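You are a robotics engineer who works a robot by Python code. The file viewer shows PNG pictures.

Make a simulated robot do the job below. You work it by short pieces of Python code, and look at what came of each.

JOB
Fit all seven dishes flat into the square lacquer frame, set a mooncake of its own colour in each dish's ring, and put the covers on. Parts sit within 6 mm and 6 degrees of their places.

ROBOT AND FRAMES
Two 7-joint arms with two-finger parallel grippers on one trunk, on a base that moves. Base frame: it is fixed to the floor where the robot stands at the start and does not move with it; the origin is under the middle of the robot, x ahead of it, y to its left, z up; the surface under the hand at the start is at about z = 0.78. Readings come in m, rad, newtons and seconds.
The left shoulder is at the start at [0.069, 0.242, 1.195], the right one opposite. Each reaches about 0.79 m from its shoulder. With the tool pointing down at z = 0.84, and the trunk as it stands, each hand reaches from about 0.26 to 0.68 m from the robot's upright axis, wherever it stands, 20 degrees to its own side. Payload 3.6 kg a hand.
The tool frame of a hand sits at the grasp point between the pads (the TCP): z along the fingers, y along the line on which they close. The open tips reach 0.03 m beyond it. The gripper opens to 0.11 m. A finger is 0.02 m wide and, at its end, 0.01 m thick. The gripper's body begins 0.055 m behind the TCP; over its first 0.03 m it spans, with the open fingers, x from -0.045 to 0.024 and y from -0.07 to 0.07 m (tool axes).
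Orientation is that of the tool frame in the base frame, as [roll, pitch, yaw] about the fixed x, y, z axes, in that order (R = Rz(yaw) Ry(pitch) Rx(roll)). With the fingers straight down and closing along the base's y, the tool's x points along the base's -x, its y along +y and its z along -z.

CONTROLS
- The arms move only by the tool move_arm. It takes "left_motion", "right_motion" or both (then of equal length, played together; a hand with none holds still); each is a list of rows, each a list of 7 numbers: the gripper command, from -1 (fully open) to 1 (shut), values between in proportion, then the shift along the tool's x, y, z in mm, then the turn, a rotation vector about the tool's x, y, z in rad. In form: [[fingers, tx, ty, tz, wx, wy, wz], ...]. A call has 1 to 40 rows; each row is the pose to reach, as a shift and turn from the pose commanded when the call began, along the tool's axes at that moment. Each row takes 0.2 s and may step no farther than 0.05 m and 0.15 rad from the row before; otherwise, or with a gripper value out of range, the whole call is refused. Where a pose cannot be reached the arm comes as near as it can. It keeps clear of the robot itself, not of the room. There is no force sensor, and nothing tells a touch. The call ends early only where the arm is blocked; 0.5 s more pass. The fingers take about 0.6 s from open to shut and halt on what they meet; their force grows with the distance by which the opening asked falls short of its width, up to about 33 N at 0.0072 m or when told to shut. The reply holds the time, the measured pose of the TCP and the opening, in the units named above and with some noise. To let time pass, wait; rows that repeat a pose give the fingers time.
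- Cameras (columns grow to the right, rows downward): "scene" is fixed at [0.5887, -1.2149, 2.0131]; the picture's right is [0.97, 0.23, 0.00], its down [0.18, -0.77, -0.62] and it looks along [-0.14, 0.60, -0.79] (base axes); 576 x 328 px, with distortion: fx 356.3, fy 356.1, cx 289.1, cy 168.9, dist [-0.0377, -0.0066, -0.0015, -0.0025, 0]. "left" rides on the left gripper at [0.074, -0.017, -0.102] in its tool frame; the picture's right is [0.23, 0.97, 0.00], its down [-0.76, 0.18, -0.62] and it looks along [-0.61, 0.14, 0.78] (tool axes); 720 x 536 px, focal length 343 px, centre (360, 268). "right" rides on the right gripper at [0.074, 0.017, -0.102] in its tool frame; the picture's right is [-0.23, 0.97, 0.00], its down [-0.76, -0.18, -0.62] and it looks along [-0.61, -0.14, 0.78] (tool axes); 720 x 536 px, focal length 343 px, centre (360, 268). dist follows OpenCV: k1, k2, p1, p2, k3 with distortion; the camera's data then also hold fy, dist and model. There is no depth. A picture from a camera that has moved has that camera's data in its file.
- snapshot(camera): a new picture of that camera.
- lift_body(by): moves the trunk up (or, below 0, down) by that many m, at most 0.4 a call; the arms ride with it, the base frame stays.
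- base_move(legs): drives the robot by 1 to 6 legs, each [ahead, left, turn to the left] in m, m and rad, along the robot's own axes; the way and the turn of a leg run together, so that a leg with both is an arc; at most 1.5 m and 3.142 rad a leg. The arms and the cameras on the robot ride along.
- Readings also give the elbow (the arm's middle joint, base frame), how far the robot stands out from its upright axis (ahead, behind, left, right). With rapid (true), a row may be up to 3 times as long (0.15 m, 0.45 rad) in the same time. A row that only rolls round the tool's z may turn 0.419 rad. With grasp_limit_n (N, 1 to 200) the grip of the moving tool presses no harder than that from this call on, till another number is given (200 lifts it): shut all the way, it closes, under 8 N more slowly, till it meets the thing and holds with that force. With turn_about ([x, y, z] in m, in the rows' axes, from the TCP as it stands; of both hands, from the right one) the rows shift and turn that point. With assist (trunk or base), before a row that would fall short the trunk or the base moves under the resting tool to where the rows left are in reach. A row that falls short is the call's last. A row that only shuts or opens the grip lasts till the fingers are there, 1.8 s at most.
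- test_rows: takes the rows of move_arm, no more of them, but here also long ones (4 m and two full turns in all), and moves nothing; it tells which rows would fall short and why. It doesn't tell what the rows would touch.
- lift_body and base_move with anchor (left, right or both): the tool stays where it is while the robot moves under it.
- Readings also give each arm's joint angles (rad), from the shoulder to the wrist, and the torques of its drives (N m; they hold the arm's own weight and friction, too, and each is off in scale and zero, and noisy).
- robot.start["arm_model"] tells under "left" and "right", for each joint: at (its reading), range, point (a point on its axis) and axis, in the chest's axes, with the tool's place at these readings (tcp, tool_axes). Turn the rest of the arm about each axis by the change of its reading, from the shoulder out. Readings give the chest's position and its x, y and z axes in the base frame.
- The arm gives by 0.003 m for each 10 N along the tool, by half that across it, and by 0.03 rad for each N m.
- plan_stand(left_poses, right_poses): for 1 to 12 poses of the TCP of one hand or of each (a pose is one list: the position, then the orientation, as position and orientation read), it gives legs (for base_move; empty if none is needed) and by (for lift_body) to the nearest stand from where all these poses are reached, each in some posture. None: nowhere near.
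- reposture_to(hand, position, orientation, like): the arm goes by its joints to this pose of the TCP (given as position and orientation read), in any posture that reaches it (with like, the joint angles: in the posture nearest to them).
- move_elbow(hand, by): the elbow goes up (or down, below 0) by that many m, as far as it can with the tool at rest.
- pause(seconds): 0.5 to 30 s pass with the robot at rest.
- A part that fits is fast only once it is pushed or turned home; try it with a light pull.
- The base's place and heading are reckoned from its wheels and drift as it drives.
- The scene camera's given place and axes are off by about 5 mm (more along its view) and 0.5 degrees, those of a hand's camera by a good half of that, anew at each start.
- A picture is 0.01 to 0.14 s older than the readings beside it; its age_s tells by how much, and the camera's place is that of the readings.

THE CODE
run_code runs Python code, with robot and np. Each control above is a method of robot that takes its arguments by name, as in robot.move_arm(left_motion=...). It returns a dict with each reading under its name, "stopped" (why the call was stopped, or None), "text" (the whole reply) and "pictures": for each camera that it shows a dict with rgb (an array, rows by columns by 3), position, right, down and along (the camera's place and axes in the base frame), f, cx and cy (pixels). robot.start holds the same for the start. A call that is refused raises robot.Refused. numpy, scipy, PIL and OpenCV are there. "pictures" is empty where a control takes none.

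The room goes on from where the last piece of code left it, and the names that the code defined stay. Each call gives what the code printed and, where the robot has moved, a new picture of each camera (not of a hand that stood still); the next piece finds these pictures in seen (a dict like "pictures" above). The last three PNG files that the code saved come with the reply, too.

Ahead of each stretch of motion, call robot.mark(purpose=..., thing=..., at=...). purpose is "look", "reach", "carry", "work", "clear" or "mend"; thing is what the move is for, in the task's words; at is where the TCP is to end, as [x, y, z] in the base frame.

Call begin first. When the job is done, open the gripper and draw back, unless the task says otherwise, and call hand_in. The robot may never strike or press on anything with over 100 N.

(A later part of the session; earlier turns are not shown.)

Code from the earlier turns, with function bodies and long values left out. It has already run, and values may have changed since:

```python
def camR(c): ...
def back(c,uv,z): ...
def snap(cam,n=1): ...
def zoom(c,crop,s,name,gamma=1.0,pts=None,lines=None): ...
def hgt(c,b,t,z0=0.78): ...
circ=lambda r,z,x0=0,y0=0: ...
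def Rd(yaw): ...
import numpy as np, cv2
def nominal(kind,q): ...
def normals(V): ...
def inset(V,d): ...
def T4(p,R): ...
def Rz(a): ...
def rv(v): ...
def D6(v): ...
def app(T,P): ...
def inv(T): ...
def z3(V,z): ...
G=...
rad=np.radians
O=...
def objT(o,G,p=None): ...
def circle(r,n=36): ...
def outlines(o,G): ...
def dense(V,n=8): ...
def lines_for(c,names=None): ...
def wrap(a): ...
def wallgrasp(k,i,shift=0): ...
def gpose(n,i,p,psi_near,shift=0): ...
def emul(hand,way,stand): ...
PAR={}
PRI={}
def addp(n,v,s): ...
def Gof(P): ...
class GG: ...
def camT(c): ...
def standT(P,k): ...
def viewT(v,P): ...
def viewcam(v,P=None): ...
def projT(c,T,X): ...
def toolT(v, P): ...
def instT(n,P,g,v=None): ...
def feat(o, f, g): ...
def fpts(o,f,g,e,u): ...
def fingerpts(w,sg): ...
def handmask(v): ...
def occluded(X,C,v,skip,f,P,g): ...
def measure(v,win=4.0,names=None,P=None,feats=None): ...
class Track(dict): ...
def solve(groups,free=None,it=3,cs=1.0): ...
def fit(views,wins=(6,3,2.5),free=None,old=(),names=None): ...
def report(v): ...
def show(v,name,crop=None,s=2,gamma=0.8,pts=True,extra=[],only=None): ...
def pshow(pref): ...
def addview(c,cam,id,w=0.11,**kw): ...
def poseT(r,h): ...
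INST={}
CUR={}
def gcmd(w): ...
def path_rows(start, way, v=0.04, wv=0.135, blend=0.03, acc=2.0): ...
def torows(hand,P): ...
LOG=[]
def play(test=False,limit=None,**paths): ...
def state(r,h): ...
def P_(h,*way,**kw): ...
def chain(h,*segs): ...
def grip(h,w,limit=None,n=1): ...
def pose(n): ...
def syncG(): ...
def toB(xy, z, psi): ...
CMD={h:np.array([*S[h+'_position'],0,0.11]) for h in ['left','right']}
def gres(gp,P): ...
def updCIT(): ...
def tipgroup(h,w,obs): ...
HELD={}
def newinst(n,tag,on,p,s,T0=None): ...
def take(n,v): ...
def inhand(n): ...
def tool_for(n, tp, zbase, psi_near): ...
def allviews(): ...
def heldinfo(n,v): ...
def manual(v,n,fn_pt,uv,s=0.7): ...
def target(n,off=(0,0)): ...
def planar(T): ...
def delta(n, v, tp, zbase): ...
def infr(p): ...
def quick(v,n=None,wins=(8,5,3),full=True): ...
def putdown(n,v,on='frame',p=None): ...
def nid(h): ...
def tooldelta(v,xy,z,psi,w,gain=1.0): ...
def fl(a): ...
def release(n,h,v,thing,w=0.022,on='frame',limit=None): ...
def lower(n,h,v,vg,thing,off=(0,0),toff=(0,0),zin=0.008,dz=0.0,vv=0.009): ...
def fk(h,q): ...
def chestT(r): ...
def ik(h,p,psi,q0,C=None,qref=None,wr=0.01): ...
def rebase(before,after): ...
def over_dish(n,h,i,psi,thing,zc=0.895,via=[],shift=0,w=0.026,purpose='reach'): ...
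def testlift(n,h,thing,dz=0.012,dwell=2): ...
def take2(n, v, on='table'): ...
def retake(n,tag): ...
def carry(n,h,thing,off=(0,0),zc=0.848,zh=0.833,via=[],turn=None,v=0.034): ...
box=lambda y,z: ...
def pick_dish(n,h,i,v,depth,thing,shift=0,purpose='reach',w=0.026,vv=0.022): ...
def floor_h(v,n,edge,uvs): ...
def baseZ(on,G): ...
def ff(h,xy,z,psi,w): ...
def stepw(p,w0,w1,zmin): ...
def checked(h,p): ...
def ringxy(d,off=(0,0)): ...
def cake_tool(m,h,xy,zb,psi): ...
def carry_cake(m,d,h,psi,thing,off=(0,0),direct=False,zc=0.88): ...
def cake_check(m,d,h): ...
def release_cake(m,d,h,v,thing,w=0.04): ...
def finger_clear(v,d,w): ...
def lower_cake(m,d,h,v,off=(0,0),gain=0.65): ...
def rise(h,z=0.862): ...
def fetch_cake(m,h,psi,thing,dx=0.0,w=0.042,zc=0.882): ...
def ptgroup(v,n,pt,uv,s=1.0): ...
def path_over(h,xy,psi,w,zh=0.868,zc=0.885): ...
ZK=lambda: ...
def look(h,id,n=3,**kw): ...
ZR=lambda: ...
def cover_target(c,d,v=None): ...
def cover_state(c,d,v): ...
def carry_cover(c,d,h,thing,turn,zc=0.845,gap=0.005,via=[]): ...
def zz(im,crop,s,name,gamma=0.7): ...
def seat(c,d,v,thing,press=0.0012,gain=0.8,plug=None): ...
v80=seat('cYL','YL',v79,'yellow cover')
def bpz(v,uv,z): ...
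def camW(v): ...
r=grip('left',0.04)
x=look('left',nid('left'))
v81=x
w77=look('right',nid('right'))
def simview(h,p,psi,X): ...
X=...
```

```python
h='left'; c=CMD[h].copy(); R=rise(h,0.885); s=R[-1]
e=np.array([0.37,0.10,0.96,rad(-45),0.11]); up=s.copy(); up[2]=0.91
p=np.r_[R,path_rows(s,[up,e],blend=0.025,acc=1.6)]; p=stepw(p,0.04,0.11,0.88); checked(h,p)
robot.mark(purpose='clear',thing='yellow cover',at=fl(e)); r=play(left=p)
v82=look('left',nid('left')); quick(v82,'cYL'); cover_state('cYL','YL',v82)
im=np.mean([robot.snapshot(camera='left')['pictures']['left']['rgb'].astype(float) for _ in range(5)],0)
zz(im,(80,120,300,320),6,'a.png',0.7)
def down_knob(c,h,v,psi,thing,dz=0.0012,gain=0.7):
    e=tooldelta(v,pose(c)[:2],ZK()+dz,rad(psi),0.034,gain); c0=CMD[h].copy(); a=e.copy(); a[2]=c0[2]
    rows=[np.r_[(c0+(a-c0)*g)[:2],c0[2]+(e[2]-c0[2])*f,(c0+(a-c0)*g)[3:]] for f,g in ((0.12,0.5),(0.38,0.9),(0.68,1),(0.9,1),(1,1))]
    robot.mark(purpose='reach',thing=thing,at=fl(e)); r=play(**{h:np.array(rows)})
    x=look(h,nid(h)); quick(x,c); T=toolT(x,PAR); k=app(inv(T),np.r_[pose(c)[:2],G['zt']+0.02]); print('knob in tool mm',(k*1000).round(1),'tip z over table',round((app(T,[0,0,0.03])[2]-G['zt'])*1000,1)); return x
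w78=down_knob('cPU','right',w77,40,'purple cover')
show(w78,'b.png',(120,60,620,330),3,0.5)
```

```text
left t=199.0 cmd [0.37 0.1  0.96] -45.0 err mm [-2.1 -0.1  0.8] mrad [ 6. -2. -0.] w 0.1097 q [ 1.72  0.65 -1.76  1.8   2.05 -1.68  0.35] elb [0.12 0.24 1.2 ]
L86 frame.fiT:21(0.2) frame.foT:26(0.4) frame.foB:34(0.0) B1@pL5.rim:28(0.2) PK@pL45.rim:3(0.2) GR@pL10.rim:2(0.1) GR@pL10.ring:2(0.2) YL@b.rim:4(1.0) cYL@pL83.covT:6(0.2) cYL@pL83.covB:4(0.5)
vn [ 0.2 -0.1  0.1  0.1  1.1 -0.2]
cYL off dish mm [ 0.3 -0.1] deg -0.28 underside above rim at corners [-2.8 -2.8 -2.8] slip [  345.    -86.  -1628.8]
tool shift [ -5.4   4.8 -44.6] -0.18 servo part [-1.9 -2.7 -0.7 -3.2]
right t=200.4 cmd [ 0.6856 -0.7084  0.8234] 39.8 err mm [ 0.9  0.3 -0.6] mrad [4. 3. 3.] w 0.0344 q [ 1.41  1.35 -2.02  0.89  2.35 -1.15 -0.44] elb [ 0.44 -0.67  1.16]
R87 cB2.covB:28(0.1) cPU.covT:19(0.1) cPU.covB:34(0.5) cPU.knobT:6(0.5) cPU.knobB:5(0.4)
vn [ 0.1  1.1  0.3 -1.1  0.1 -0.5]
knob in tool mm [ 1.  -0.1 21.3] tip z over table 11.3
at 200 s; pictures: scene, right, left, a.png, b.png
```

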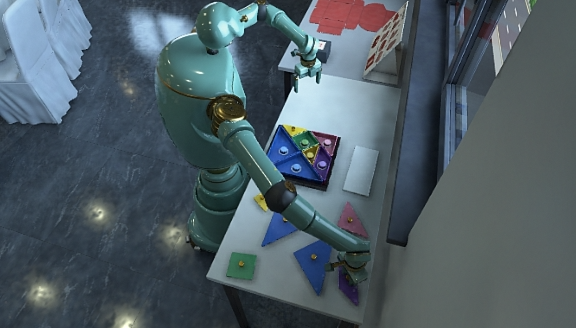

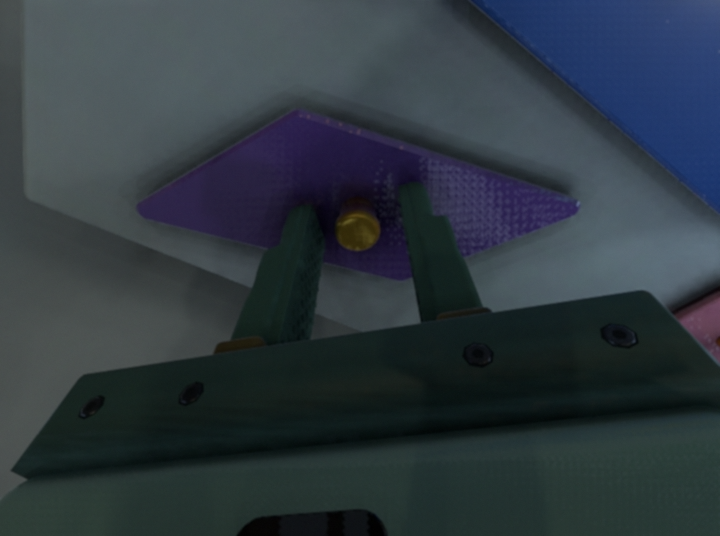

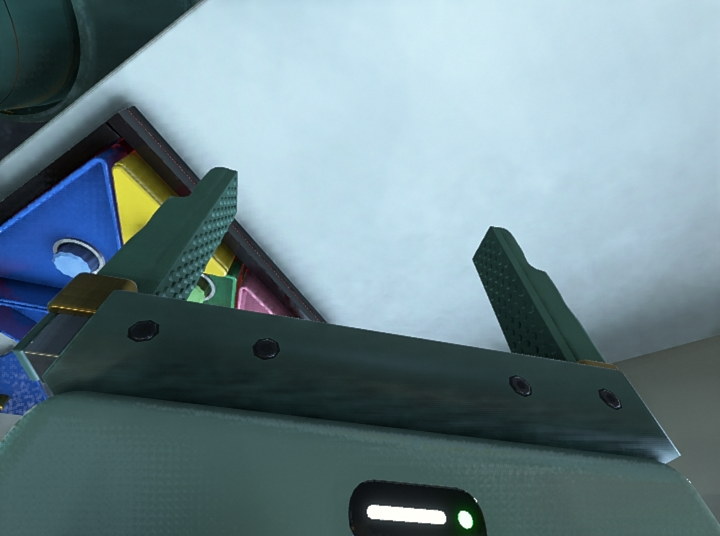

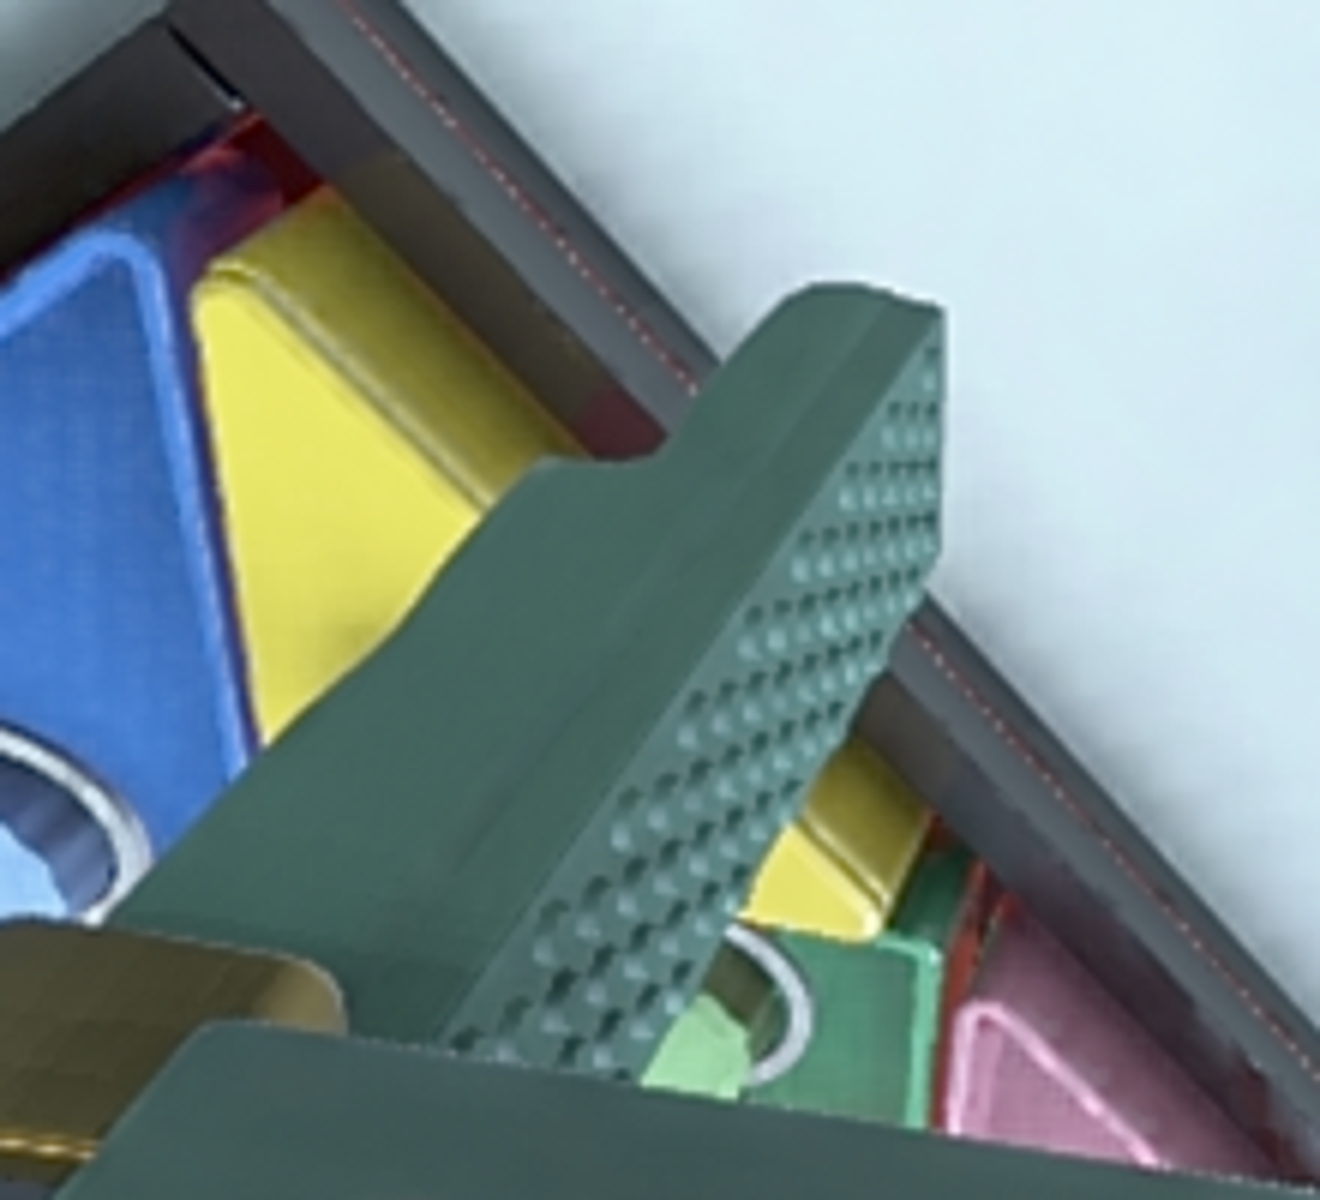

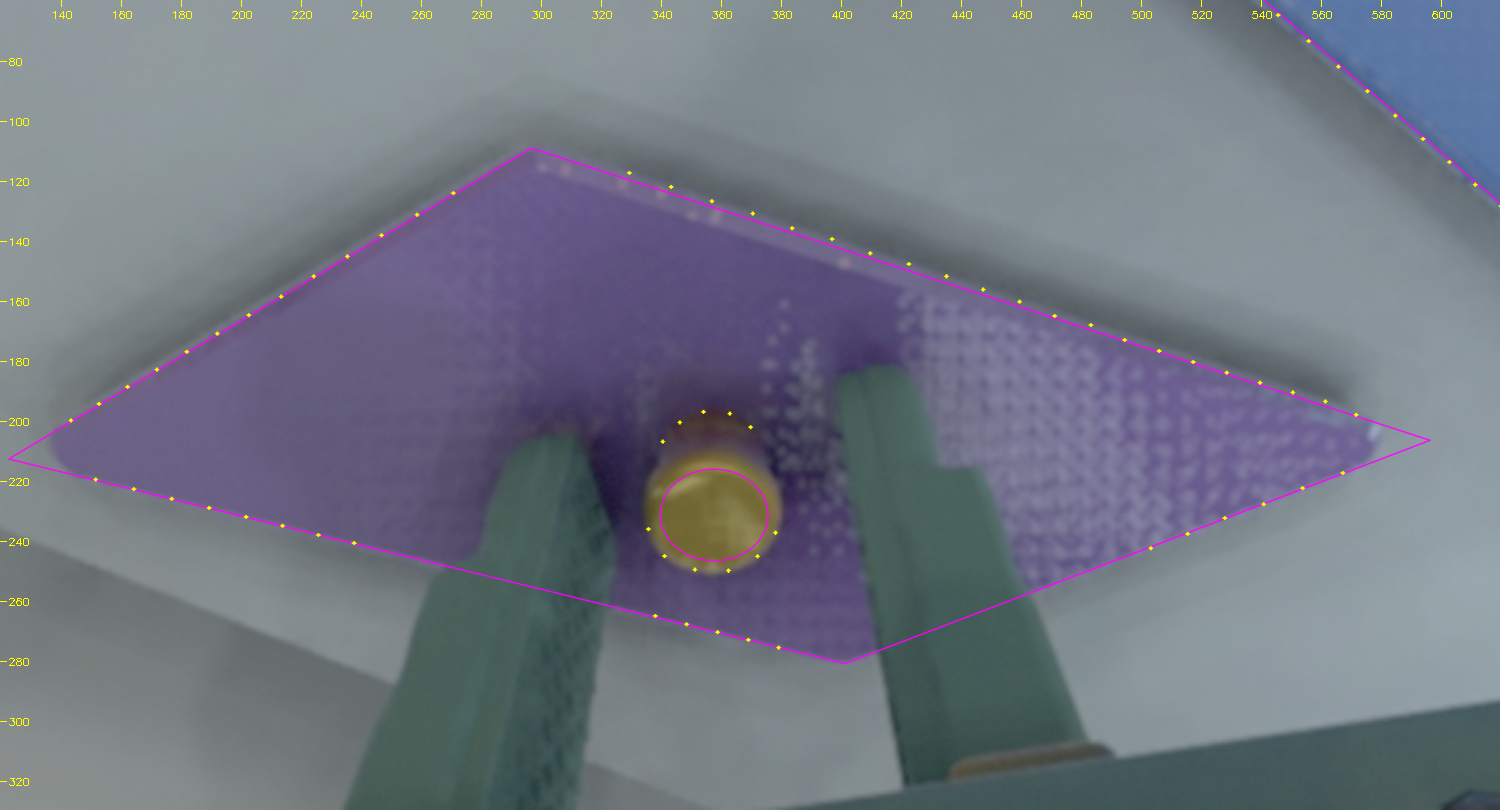

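```python
def grab(c,h='right',limit=None):
    r=grip(h,0.0,limit); x=look(h,nid(h)); take2(c,x); print('width',r[h+'_width']); return x
w79=grab('cPU',limit=200)
print(O['cPU']['k'],O['PU']['k'],np.degrees(wrap(cover_target('cPU','PU')[2]-pose('cPU')[2] if INST[CUR['cPU']]['on']!='hand' else cover_target('cPU','PU')[2]-planar(instT(CUR['cPU'],PAR,Gof(PAR),w79))[2])))
w80=carry_cover('cPU','PU','right','purple cover',-12,zc=0.848,gap=0.005)
show(w80,'b.png',(100,20,640,330),3,0.5)
```

```text
right t=200.9 cmd [ 0.6856 -0.7084  0.8234] 39.8 err mm [-0.2 -0.4 -2. ] mrad [4. 3. 3.] w 0.0168 q [ 1.41  1.35 -2.02  0.89  2.35 -1.15 -0.45] elb [ 0.44 -0.67  1.16]
R88 cB2.covB:28(0.1) cPU@gR88.covT:19(0.2) cPU@gR88.covB:34(0.3) cPU@gR88.knobT:2(0.6) cPU@gR88.knobB:4(0.9)
vn [-0.  -0.2  0.3  0.3  0.2 -0.2]
in hand [0.0009 0.0007 0.0405]
width 0.0168
P P -12.747201121124908
right t=205.7 cmd [ 0.5115 -0.2377  0.869 ] 27.4 err mm [-0.5 -0.1 -0.5] mrad [-3.  2.  5.] w 0.0168 q [ 1.64  0.77 -1.96  1.93  1.76 -1.4   1.65] elb [ 0.52 -0.5   1.18]
R89 frame.foT:14(0.2) B2@pL25.rim:36(0.4) PK@pL45.rim:24(0.4) PK@pL45.ring:9(0.1) GR@pL10.rim:17(0.9) GR@pL10.ring:9(0.2) PU@pL38.rim:32(1.0) YR@pR32.rim:38(0.4) YR@pR32.ring:13(0.2) cPK.covT:19(0.5) cPK.covB:11(1.5) cPU@hR89.covT:19(0.2) cPU@hR89.covB:34(0.7) cPU@hR89.knobT:2(0.3) cPU@hR89.knobB:4(0.7) mPK@pR76.cakeT:12(1.5) mPK@pR76.cakeB:3(0.6) mYb@pR64.cakeT:13(1.2) mYb@pR64.cakeB:6(1.0) mGR@pR68.cakeT:3(1.3) mGR@pR68.cakeB:4(0.4)
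vn [-0.  -1.1 -0.1  1.9  0.2 -0.2]
cPU off dish mm [0.9 0.9] deg 0.33 underside above rim at corners [6.5 6.9 7.1 6.7] slip [-0.5 -0.2  1.1  1.4 -1.7 -2.6]
at 206 s; pictures: scene, right, b.png
```

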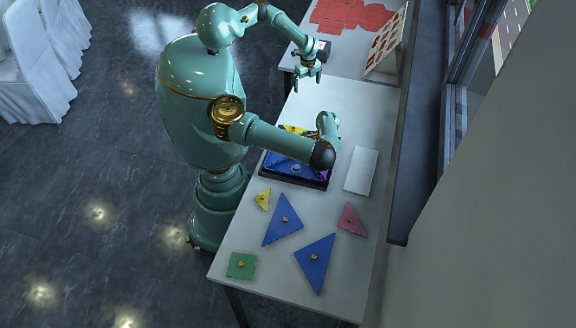

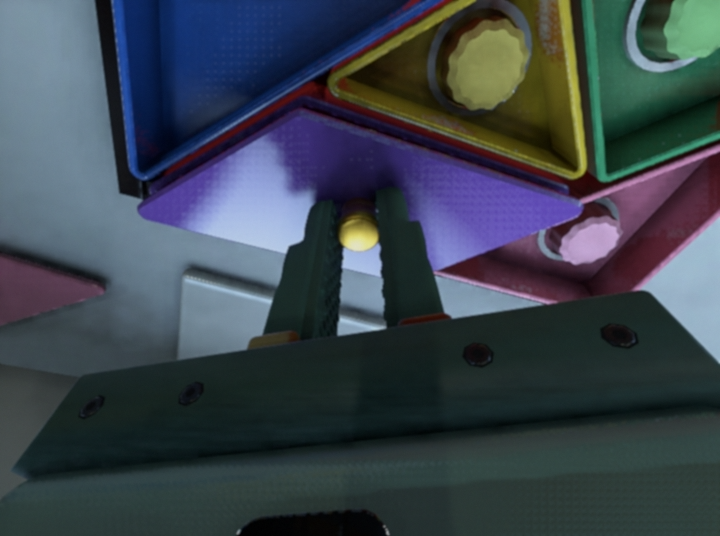

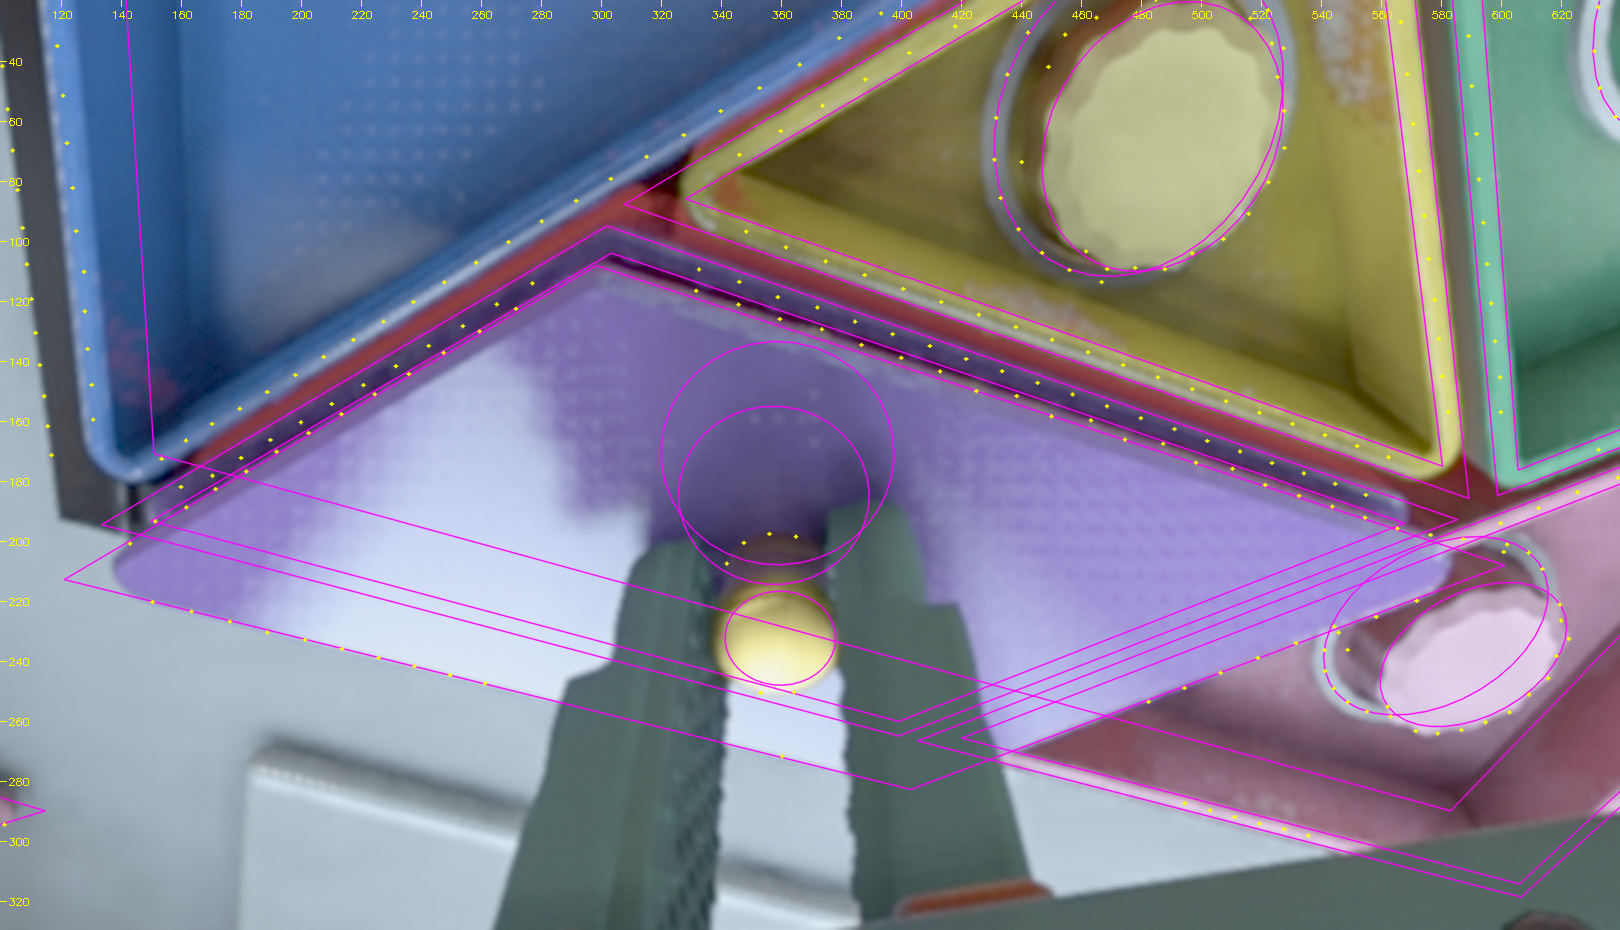

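```python
print(G['plug'])
w81=seat('cPU','PU',w80,'purple cover',press=0.0005,gain=0.7)
show(w81,'b.png',(100,20,640,330),3,0.5)
print(LOG[-2]['right_joint torques'],LOG[-1]['right_joint torques'])
```

```text
0.0028417586479922074
shift mm [ -0.9  -1.  -10.1] turn deg -0.33
right t=207.1 cmd [ 0.5109 -0.2384  0.8589] 27.2 err mm [-1.3  1.3 -1.1] mrad [-1.  2.  2.] w 0.0168 q [ 1.62  0.77 -1.96  1.92  1.74 -1.38  1.65] elb [ 0.53 -0.5   1.17]
right t=207.1 cmd [ 0.5109 -0.2384  0.8589] 27.2 err mm [-1.3  1.3 -1.1] mrad [-1.  2.  2.] w 0.0168 q [ 1.62  0.77 -1.96  1.92  1.74 -1.38  1.65] elb [ 0.53 -0.5   1.17]
R90 frame.foT:14(0.2) B2@pL25.rim:37(0.3) PK@pL45.rim:13(0.3) PK@pL45.ring:9(0.2) GR@pL10.rim:16(0.6) GR@pL10.ring:9(0.2) YR@pR32.rim:38(0.3) YR@pR32.ring:13(0.2) cPK.covT:18(0.3) cPK.covB:10(0.7) cPU@hR90.covT:20(0.2) cPU@hR90.covB:33(0.3) cPU@hR90.knobT:2(1.2) cPU@hR90.knobB:4(1.7) mPK@pR76.cakeT:13(1.3) mPK@pR76.cakeB:4(1.5) mYb@pR64.cakeT:12(1.1) mYb@pR64.cakeB:7(1.2) mGR@pR68.cakeB:4(0.4)
vn [-0.1  0.1 -0.1  0.2 -1.7 -0.3]
cPU off dish mm [-1.7  0.3] deg 0.12 underside above rim at corners [-2.1 -1.8 -1.3 -1.7] slip [-2.1 -0.5  2.4 -1.1 -3.6  2.4]
[14.8, 1.56, 6.53, 2.49, -0.17, 0.01, -0.03] [14.06, 0.59, 6.14, 1.86, -0.17, -0.11, 0.05]
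at 207 s; pictures: scene, right, b.png
```

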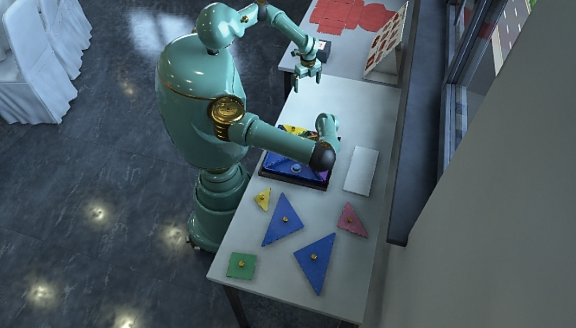

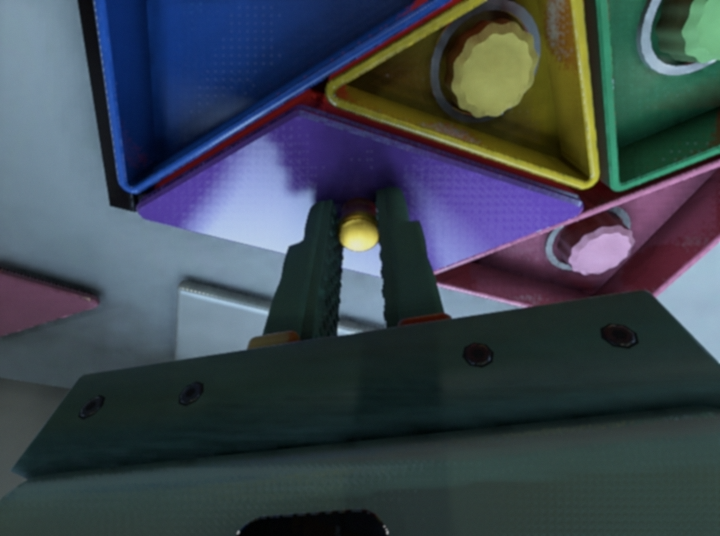

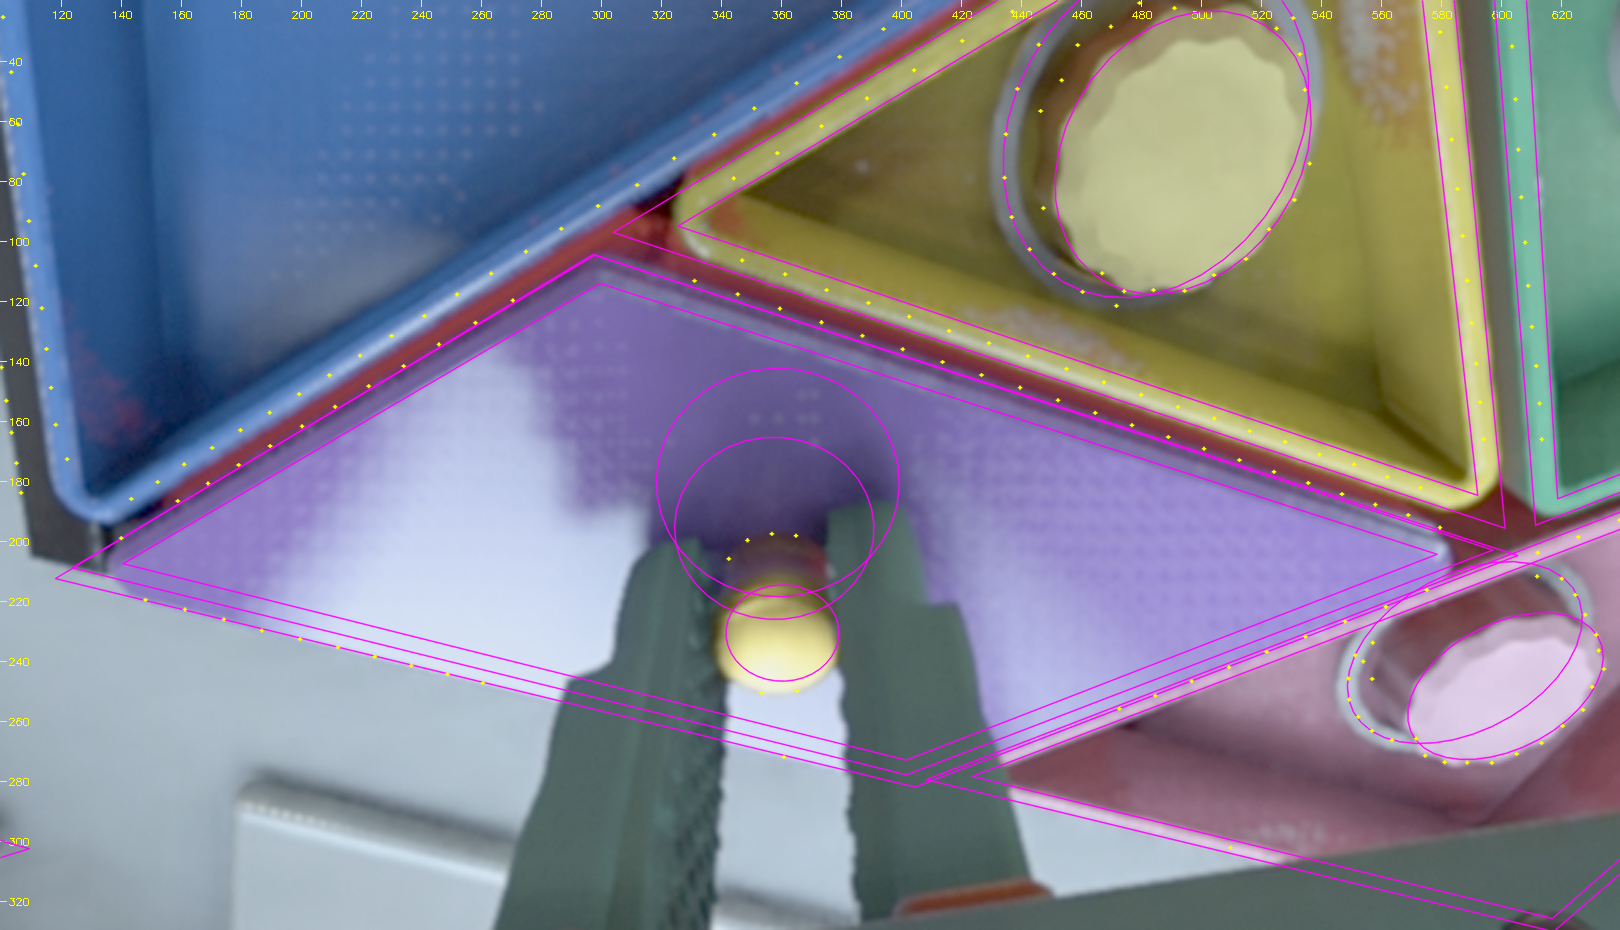

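```python
def letgo(c,d,v,thing,w=0.034):
    h=v['cam']; robot.mark(purpose='clear',thing=thing,at=fl(CMD[h]+[0,0,0.035,0,0]))
    r=grip(h,w); HELD.pop(h,None)
    newinst(c,'p'+v['id'],'dish',cover_target(c,d),np.array([.0015,.0015,.015]))
    x=look(h,nid(h)); quick(x,c,wins=(4,3,2.5)); cover_state(c,d,x); print('plug',G['plug']); return x
w82=letgo('cPU','PU',w81,'purple cover')
show(w82,'b.png',(100,20,640,330),3,0.5)
im=np.mean([robot.snapshot(camera='right')['pictures']['right']['rgb'].astype(float) for _ in range(6)],0)
zz(im,(110,80,610,300),3,'a.png',0.55)
```

```text
right t=207.6 cmd [ 0.5109 -0.2384  0.8589] 27.2 err mm [-2.1  0.7 -0.9] mrad [0. 3. 2.] w 0.0337 q [ 1.61  0.77 -1.96  1.92  1.74 -1.38  1.65] elb [ 0.53 -0.5   1.17]
R91 frame.foT:15(0.3) B2@pL25.rim:37(0.3) PK@pL45.rim:12(0.1) PK@pL45.ring:9(0.2) GR@pL10.rim:16(0.6) GR@pL10.ring:9(0.4) YR@pR32.rim:39(0.2) YR@pR32.ring:13(0.2) cPK.covT:18(0.3) cPK.covB:10(0.5) cPU@pR90.covT:20(0.1) cPU@pR90.covB:12(0.6) cPU@pR90.knobT:6(0.5) cPU@pR90.knobB:6(1.1) mPK@pR76.cakeT:13(0.6) mPK@pR76.cakeB:3(1.9) mYb@pR64.cakeT:12(1.1) mYb@pR64.cakeB:8(0.6) mGR@pR68.cakeB:4(0.4)
vn [-0.2  0.  -0.1  0.  -1.3 -0. ]
cPU off dish mm [-0.5 -0.3] deg -0.16 underside above rim at corners [-2.7 -2.7 -2.7 -2.7] slip [ 507.  -234.6  -54.8]
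plug 0.002707525226591877
at 208 s; pictures: scene, right, b.png, a.png
```

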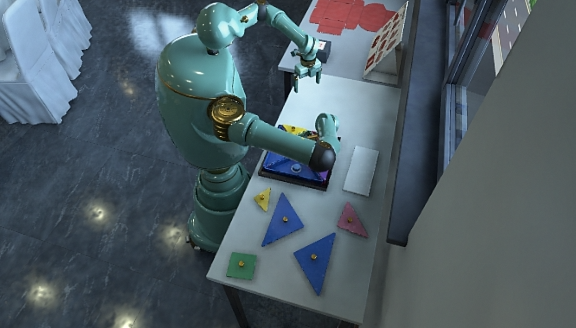

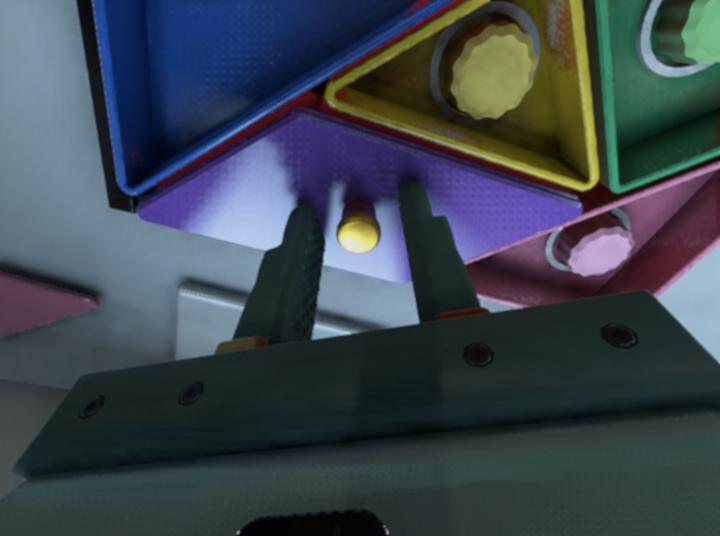

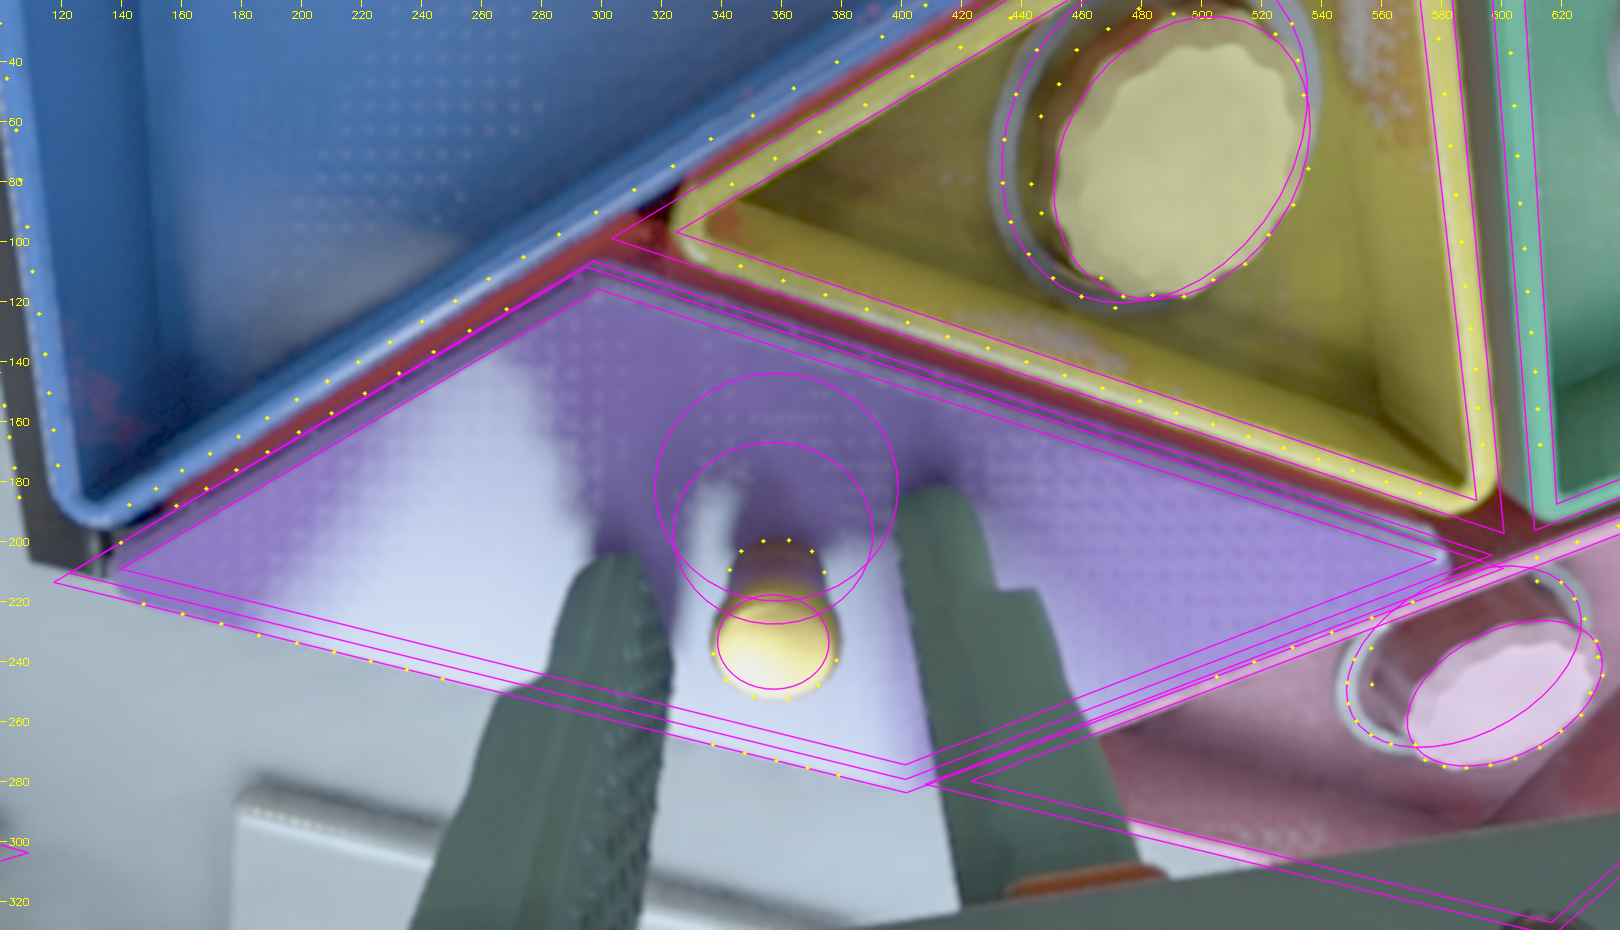

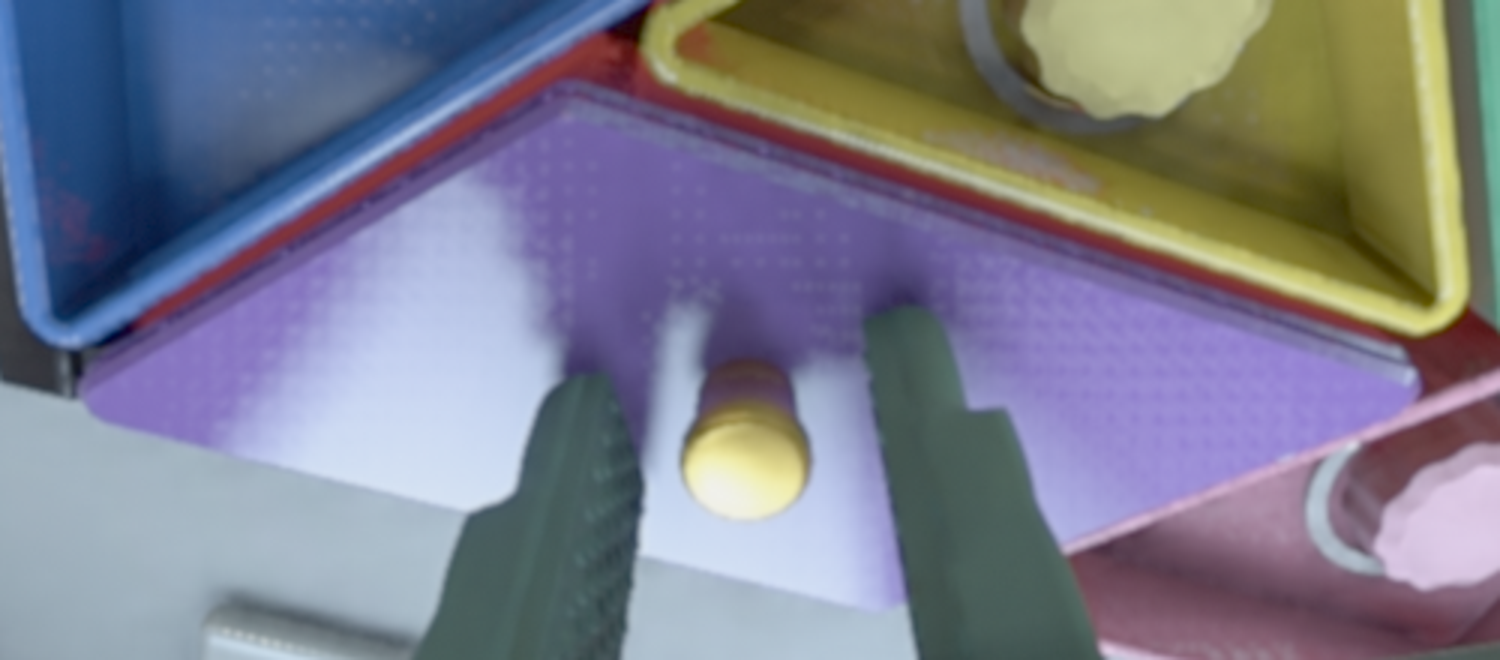

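```python
h='right'
def testseq(h,pts):
    rows=[]; s=CMD[h]
    for e in pts:
        n=max(1,int(np.ceil(max(np.linalg.norm(e[:3]-s[:3])/0.08,abs(e[3]-s[3])/0.35)))); rows+= [s+(e-s)*(i+1)/n for i in range(n)]; s=e
    print(len(rows), play(test=True,**{h:np.array(rows)})[:600])
c=CMD[h]
pk=pose('cPK'); print(pk, np.degrees(wrap(pose('PK')[2]-pk[2])))
testseq(h,[c+[0,0,0.04,0,0],ff(h,pk[:2],0.885,rad(-40),0.034),ff(h,pk[:2],0.823,rad(-40),0.034),ff(h,pk[:2],0.9,rad(-40),0),np.r_[ff(h,pose('PK')[:2],0.9,rad(148),0)[:3],rad(148),0],np.r_[ff(h,pose('PK')[:2],0.858,rad(148),0)[:3],rad(148),0]])
print(ff(h,pose('PK')[:2],0.9,rad(148),0))
```

```text
[ 0.65979029 -0.47457949 -2.54541859] -171.75102736987867
18 every row is in reach
[ 0.51096807 -0.10771777  0.89992951  2.58160931  0.        ]
at 208 s; pictures: scene
```

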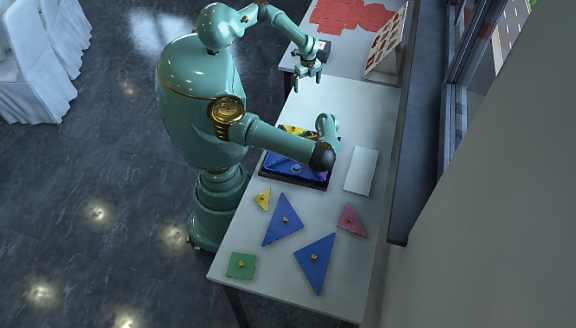

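```python
def to_cover(c,h,psi,thing,zc=0.90,zh=0.862):
    e=ff(h,pose(c)[:2],zh,rad(psi),0.034); e[3]=rad(psi)+wrap(e[3]-rad(psi)); R=rise(h,0.886); s=R[-1] if len(R) else CMD[h]
    up=s.copy(); up[2]=zc; ov=e.copy(); ov[2]=zc-0.01
    p=checked(h,np.r_[R,path_rows(s,[up,ov,e],blend=0.025,acc=1.6)]); print(len(p),'rows')
    robot.mark(purpose='reach',thing=thing,at=fl(e-[0,0,zh-ZK(),0,0])); play(**{h:p})
    x=look(h,nid(h)); quick(x,c,wins=(10,6,3)); print(c,pose(c)[:2].round(4),np.degrees(pose(c)[2]).round(1)); return x
w83=to_cover('cPK','right',-40,'pink cover')
show(w83,'b.png',None,2,0.5)
```

```text
14 rows
right t=210.9 cmd [ 0.6624 -0.478   0.8622] -40.1 err mm [-2.1  0.8 -1.3] mrad [1. 3. 9.] w 0.0337 q [ 1.66  1.27 -2.    1.56  1.93 -1.3   1.87] elb [ 0.47 -0.64  1.18]
R92 cB2.covT:48(0.2) cB2.covB:25(0.3) cB2.knobT:6(0.6) cB2.knobB:6(0.3) cPK.covT:30(0.3) cPK.covB:18(0.3) cPK.knobT:7(0.2) cPK.knobB:5(0.2)
vn [ 0.6 -0.9 -0.8 -0.3 -1.5 -1.6]
cPK [ 0.6597 -0.4746] -145.9
at 211 s; pictures: scene, right, b.png
```

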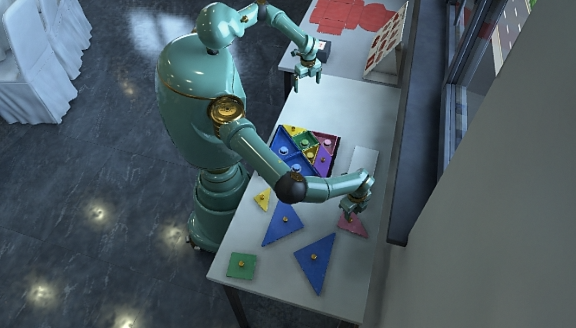

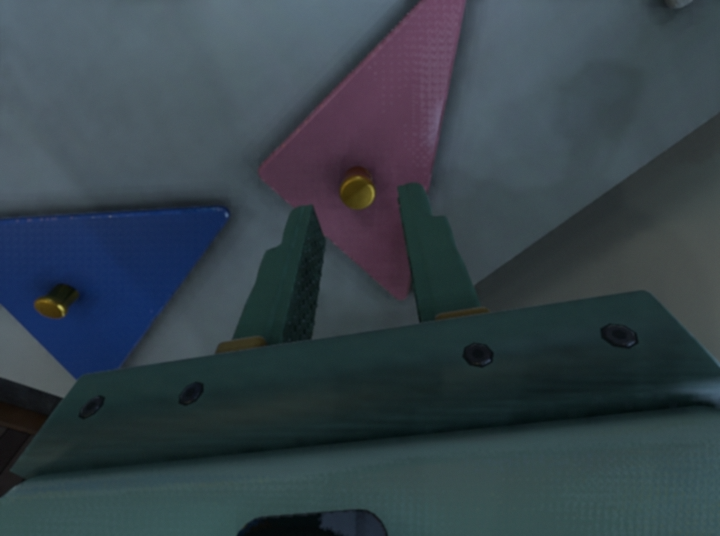

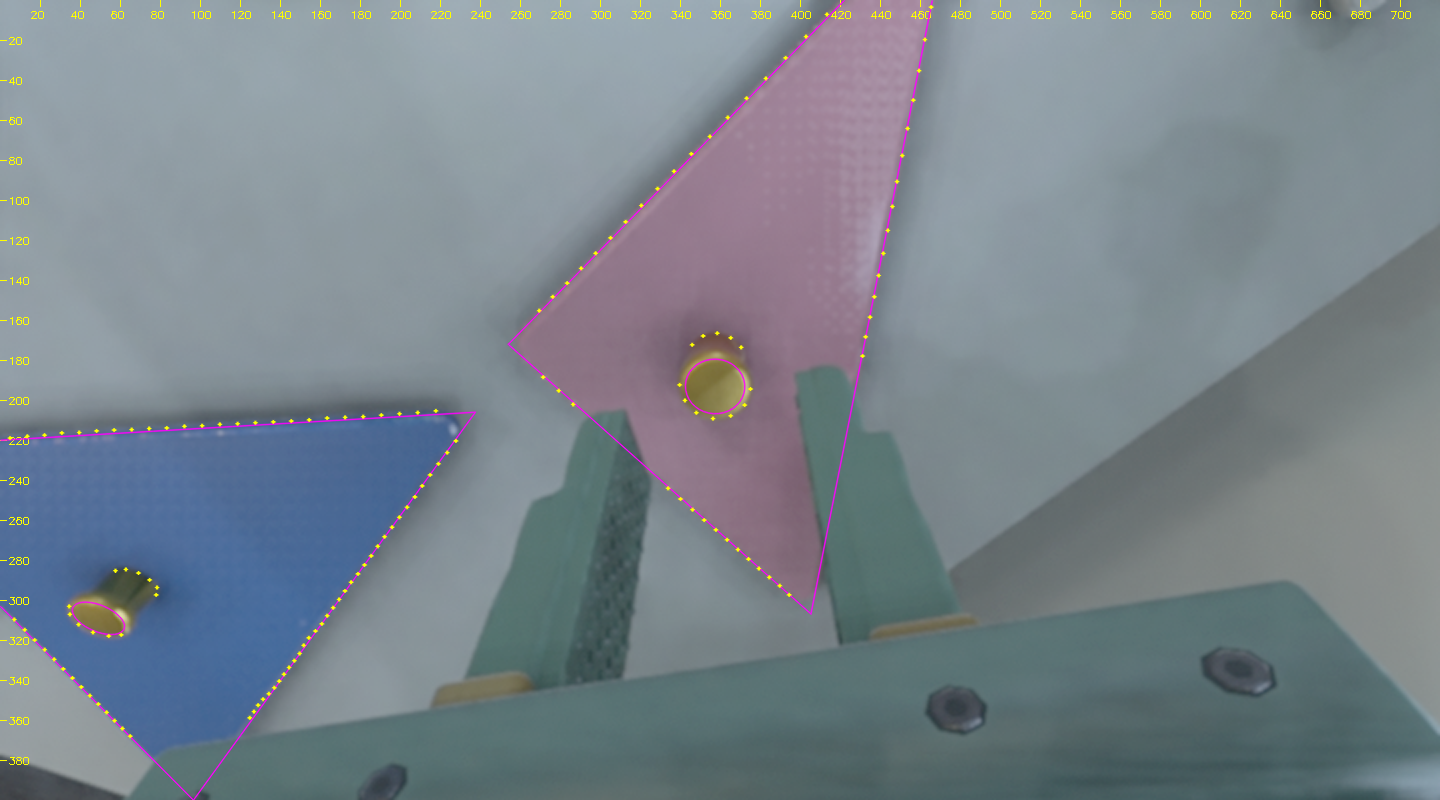

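```python
w84=down_knob('cPK','right',w83,-40,'pink cover')
k=app(inv(toolT(w84,PAR)),np.r_[pose('cPK')[:2],G['zt']+0.02]); assert abs(k[0])<0.004 and abs(k[1])<0.003
w85=grab('cPK')
w86=carry_cover('cPK','PK','right','pink cover',188,zc=0.862,gap=0.004)
show(w86,'b.png',(160,0,600,380),3,0.5)
```

```text
tool shift [ -0.6  -0.8 -38. ] -0.43 servo part [  1.   -1.6   0.6 -10.3]
right t=212.4 cmd [ 0.6618 -0.4788  0.8241] -40.5 err mm [-1.4  0.2  0.7] mrad [1. 3. 6.] w 0.0337 q [ 1.56  1.22 -2.    1.48  1.89 -1.18  1.83] elb [ 0.47 -0.63  1.17]
R93 cB2.covT:20(0.2) cB2.covB:19(0.3) cB2.knobT:2(1.2) cB2.knobB:6(0.3) cPK.covT:21(0.3) cPK.covB:18(0.3) cPK.knobT:7(0.2) cPK.knobB:5(0.3)
vn [ 0.8 -0.7  0.   0.5  0.4 -0.7]
knob in tool mm [ 0.3 -0.7 22.1] tip z over table 12.1
right t=212.9 cmd [ 0.6618 -0.4788  0.8241] -40.5 err mm [-1.1  0.3  0.2] mrad [-1.  2. -1.] w 0.0168 q [ 1.56  1.22 -2.    1.48  1.89 -1.18  1.83] elb [ 0.47 -0.63  1.17]
R94 cB2.covT:20(0.2) cB2.covB:19(0.2) cB2.knobT:3(0.5) cB2.knobB:6(0.3) cPK@gR94.covT:20(0.4) cPK@gR94.covB:18(0.2) cPK@gR94.knobB:3(0.4)
vn [ 0.3 -0.2  0.4 -0.   0.3  0. ]
in hand [0.0004 0.0005 0.0416]
width 0.0168
right t=219.9 cmd [ 0.5108 -0.1072  0.869 ] 147.9 err mm [-0.9  0.3 -1. ] mrad [3. 0. 3.] w 0.0 q [ 1.5   0.4  -1.73  1.53  1.85 -1.58 -0.42] elb [ 0.52 -0.39  1.13]
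Traceback (most recent call last):
  File "code85", line 4, in <module>
    w86=carry_cover('cPK','PK','right','pink cover',188,zc=0.862,gap=0.004)
  File "code63", line 25, in carry_cover
    if r[h+'_width']<0.008: raise RuntimeError('lost')
                            ^^^^^^^^^^^^^^^^^^^^^^^^^^
RuntimeError: lost
at 220 s; pictures: scene, right
```

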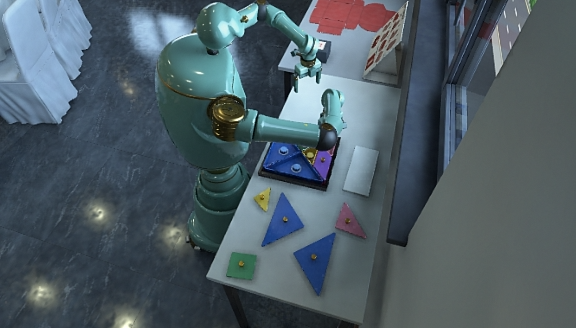

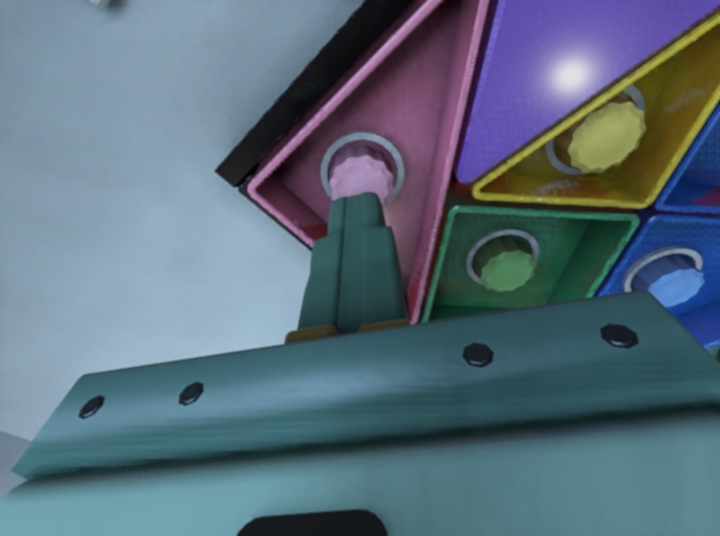

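```python
ims=np.mean([robot.snapshot(camera='scene')['pictures']['scene']['rgb'].astype(float) for _ in range(8)],0)
zz(ims,(220,110,400,310),6,'a.png',0.7)
zz(w85['c']['rgb'].astype(float),(220,60,500,340),4,'b.png',0.5)
zz(w79['c']['rgb'].astype(float),(220,60,500,340),4,'c.png',0.5)
print(LOG[-1]['text']); print(LOG[-2]['text'])
```

```text
time: 219.9
left_position: [0.368, 0.1, 0.9606]
left_orientation: [3.137, -0.002, 2.358]
left_width: 0.1097
left_joint angles: [1.728, 0.646, -1.756, 1.805, 2.053, -1.681, 0.36]
left_joint torques: [12.48, -0.28, 6.55, -0.23, 0.16, 0.06, -0.02]
left_elbow: [0.122, 0.243, 1.2039]
right_position: [0.5099, -0.1069, 0.868]
right_orientation: [-3.139, 0.002, -0.557]
right_width: 0.0
right_joint angles: [1.496, 0.396, -1.726, 1.529, 1.848, -1.583, -0.419]
right_joint torques: [17.22, 1.16, 6.54, 2.35, -0.23, 0.08, 0.0]
right_elbow: [0.5183, -0.3861, 1.1309]
right joints allow a turn about the tool's z of: [3.84, -2.618]
trunk travel left (down, up): [-0.316, 0.447]
robot x, y, heading: [0.0353, -0.2834, 0.53]
stands out: [0.556, 0.321, 0.474, 0.403]
chest position: [0.0789, -0.2532, 1.2021]
chest axes: [[0.8568, 0.4979, -0.1342], [-0.5025, 0.8646, -0.0001], [0.116, 0.0675, 0.991]]
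time: 212.9
left_position: [0.368, 0.0998, 0.9607]
left_orientation: [3.137, -0.002, 2.358]
left_width: 0.1097
left_joint angles: [1.726, 0.646, -1.756, 1.805, 2.051, -1.681, 0.358]
left_joint torques: [12.75, -0.43, 6.43, -0.7, 0.1, 0.09, -0.05]
left_elbow: [0.122, 0.243, 1.2039]
right_position: [0.6607, -0.4785, 0.8243]
right_orientation: [-3.14, -0.001, 2.434]
right_width: 0.0168
right_joint angles: [1.56, 1.216, -2.0, 1.482, 1.892, -1.178, 1.834]
right_joint torques: [11.68, 2.94, 5.54, 1.16, -0.17, 0.09, -0.01]
right_elbow: [0.4712, -0.6318, 1.1704]
right joints allow a turn about the tool's z of: [1.222, -4.887]
trunk travel left (down, up): [-0.316, 0.447]
robot x, y, heading: [0.0353, -0.2834, 0.53]
stands out: [0.546, 0.321, 0.474, 0.59]
chest position: [0.0788, -0.2535, 1.2023]
chest axes: [[0.8568, 0.498, -0.1338], [-0.5025, 0.8646, 0.0001], [0.1158, 0.0671, 0.991]]
at 220 s; pictures: a.png, b.png, c.png
```

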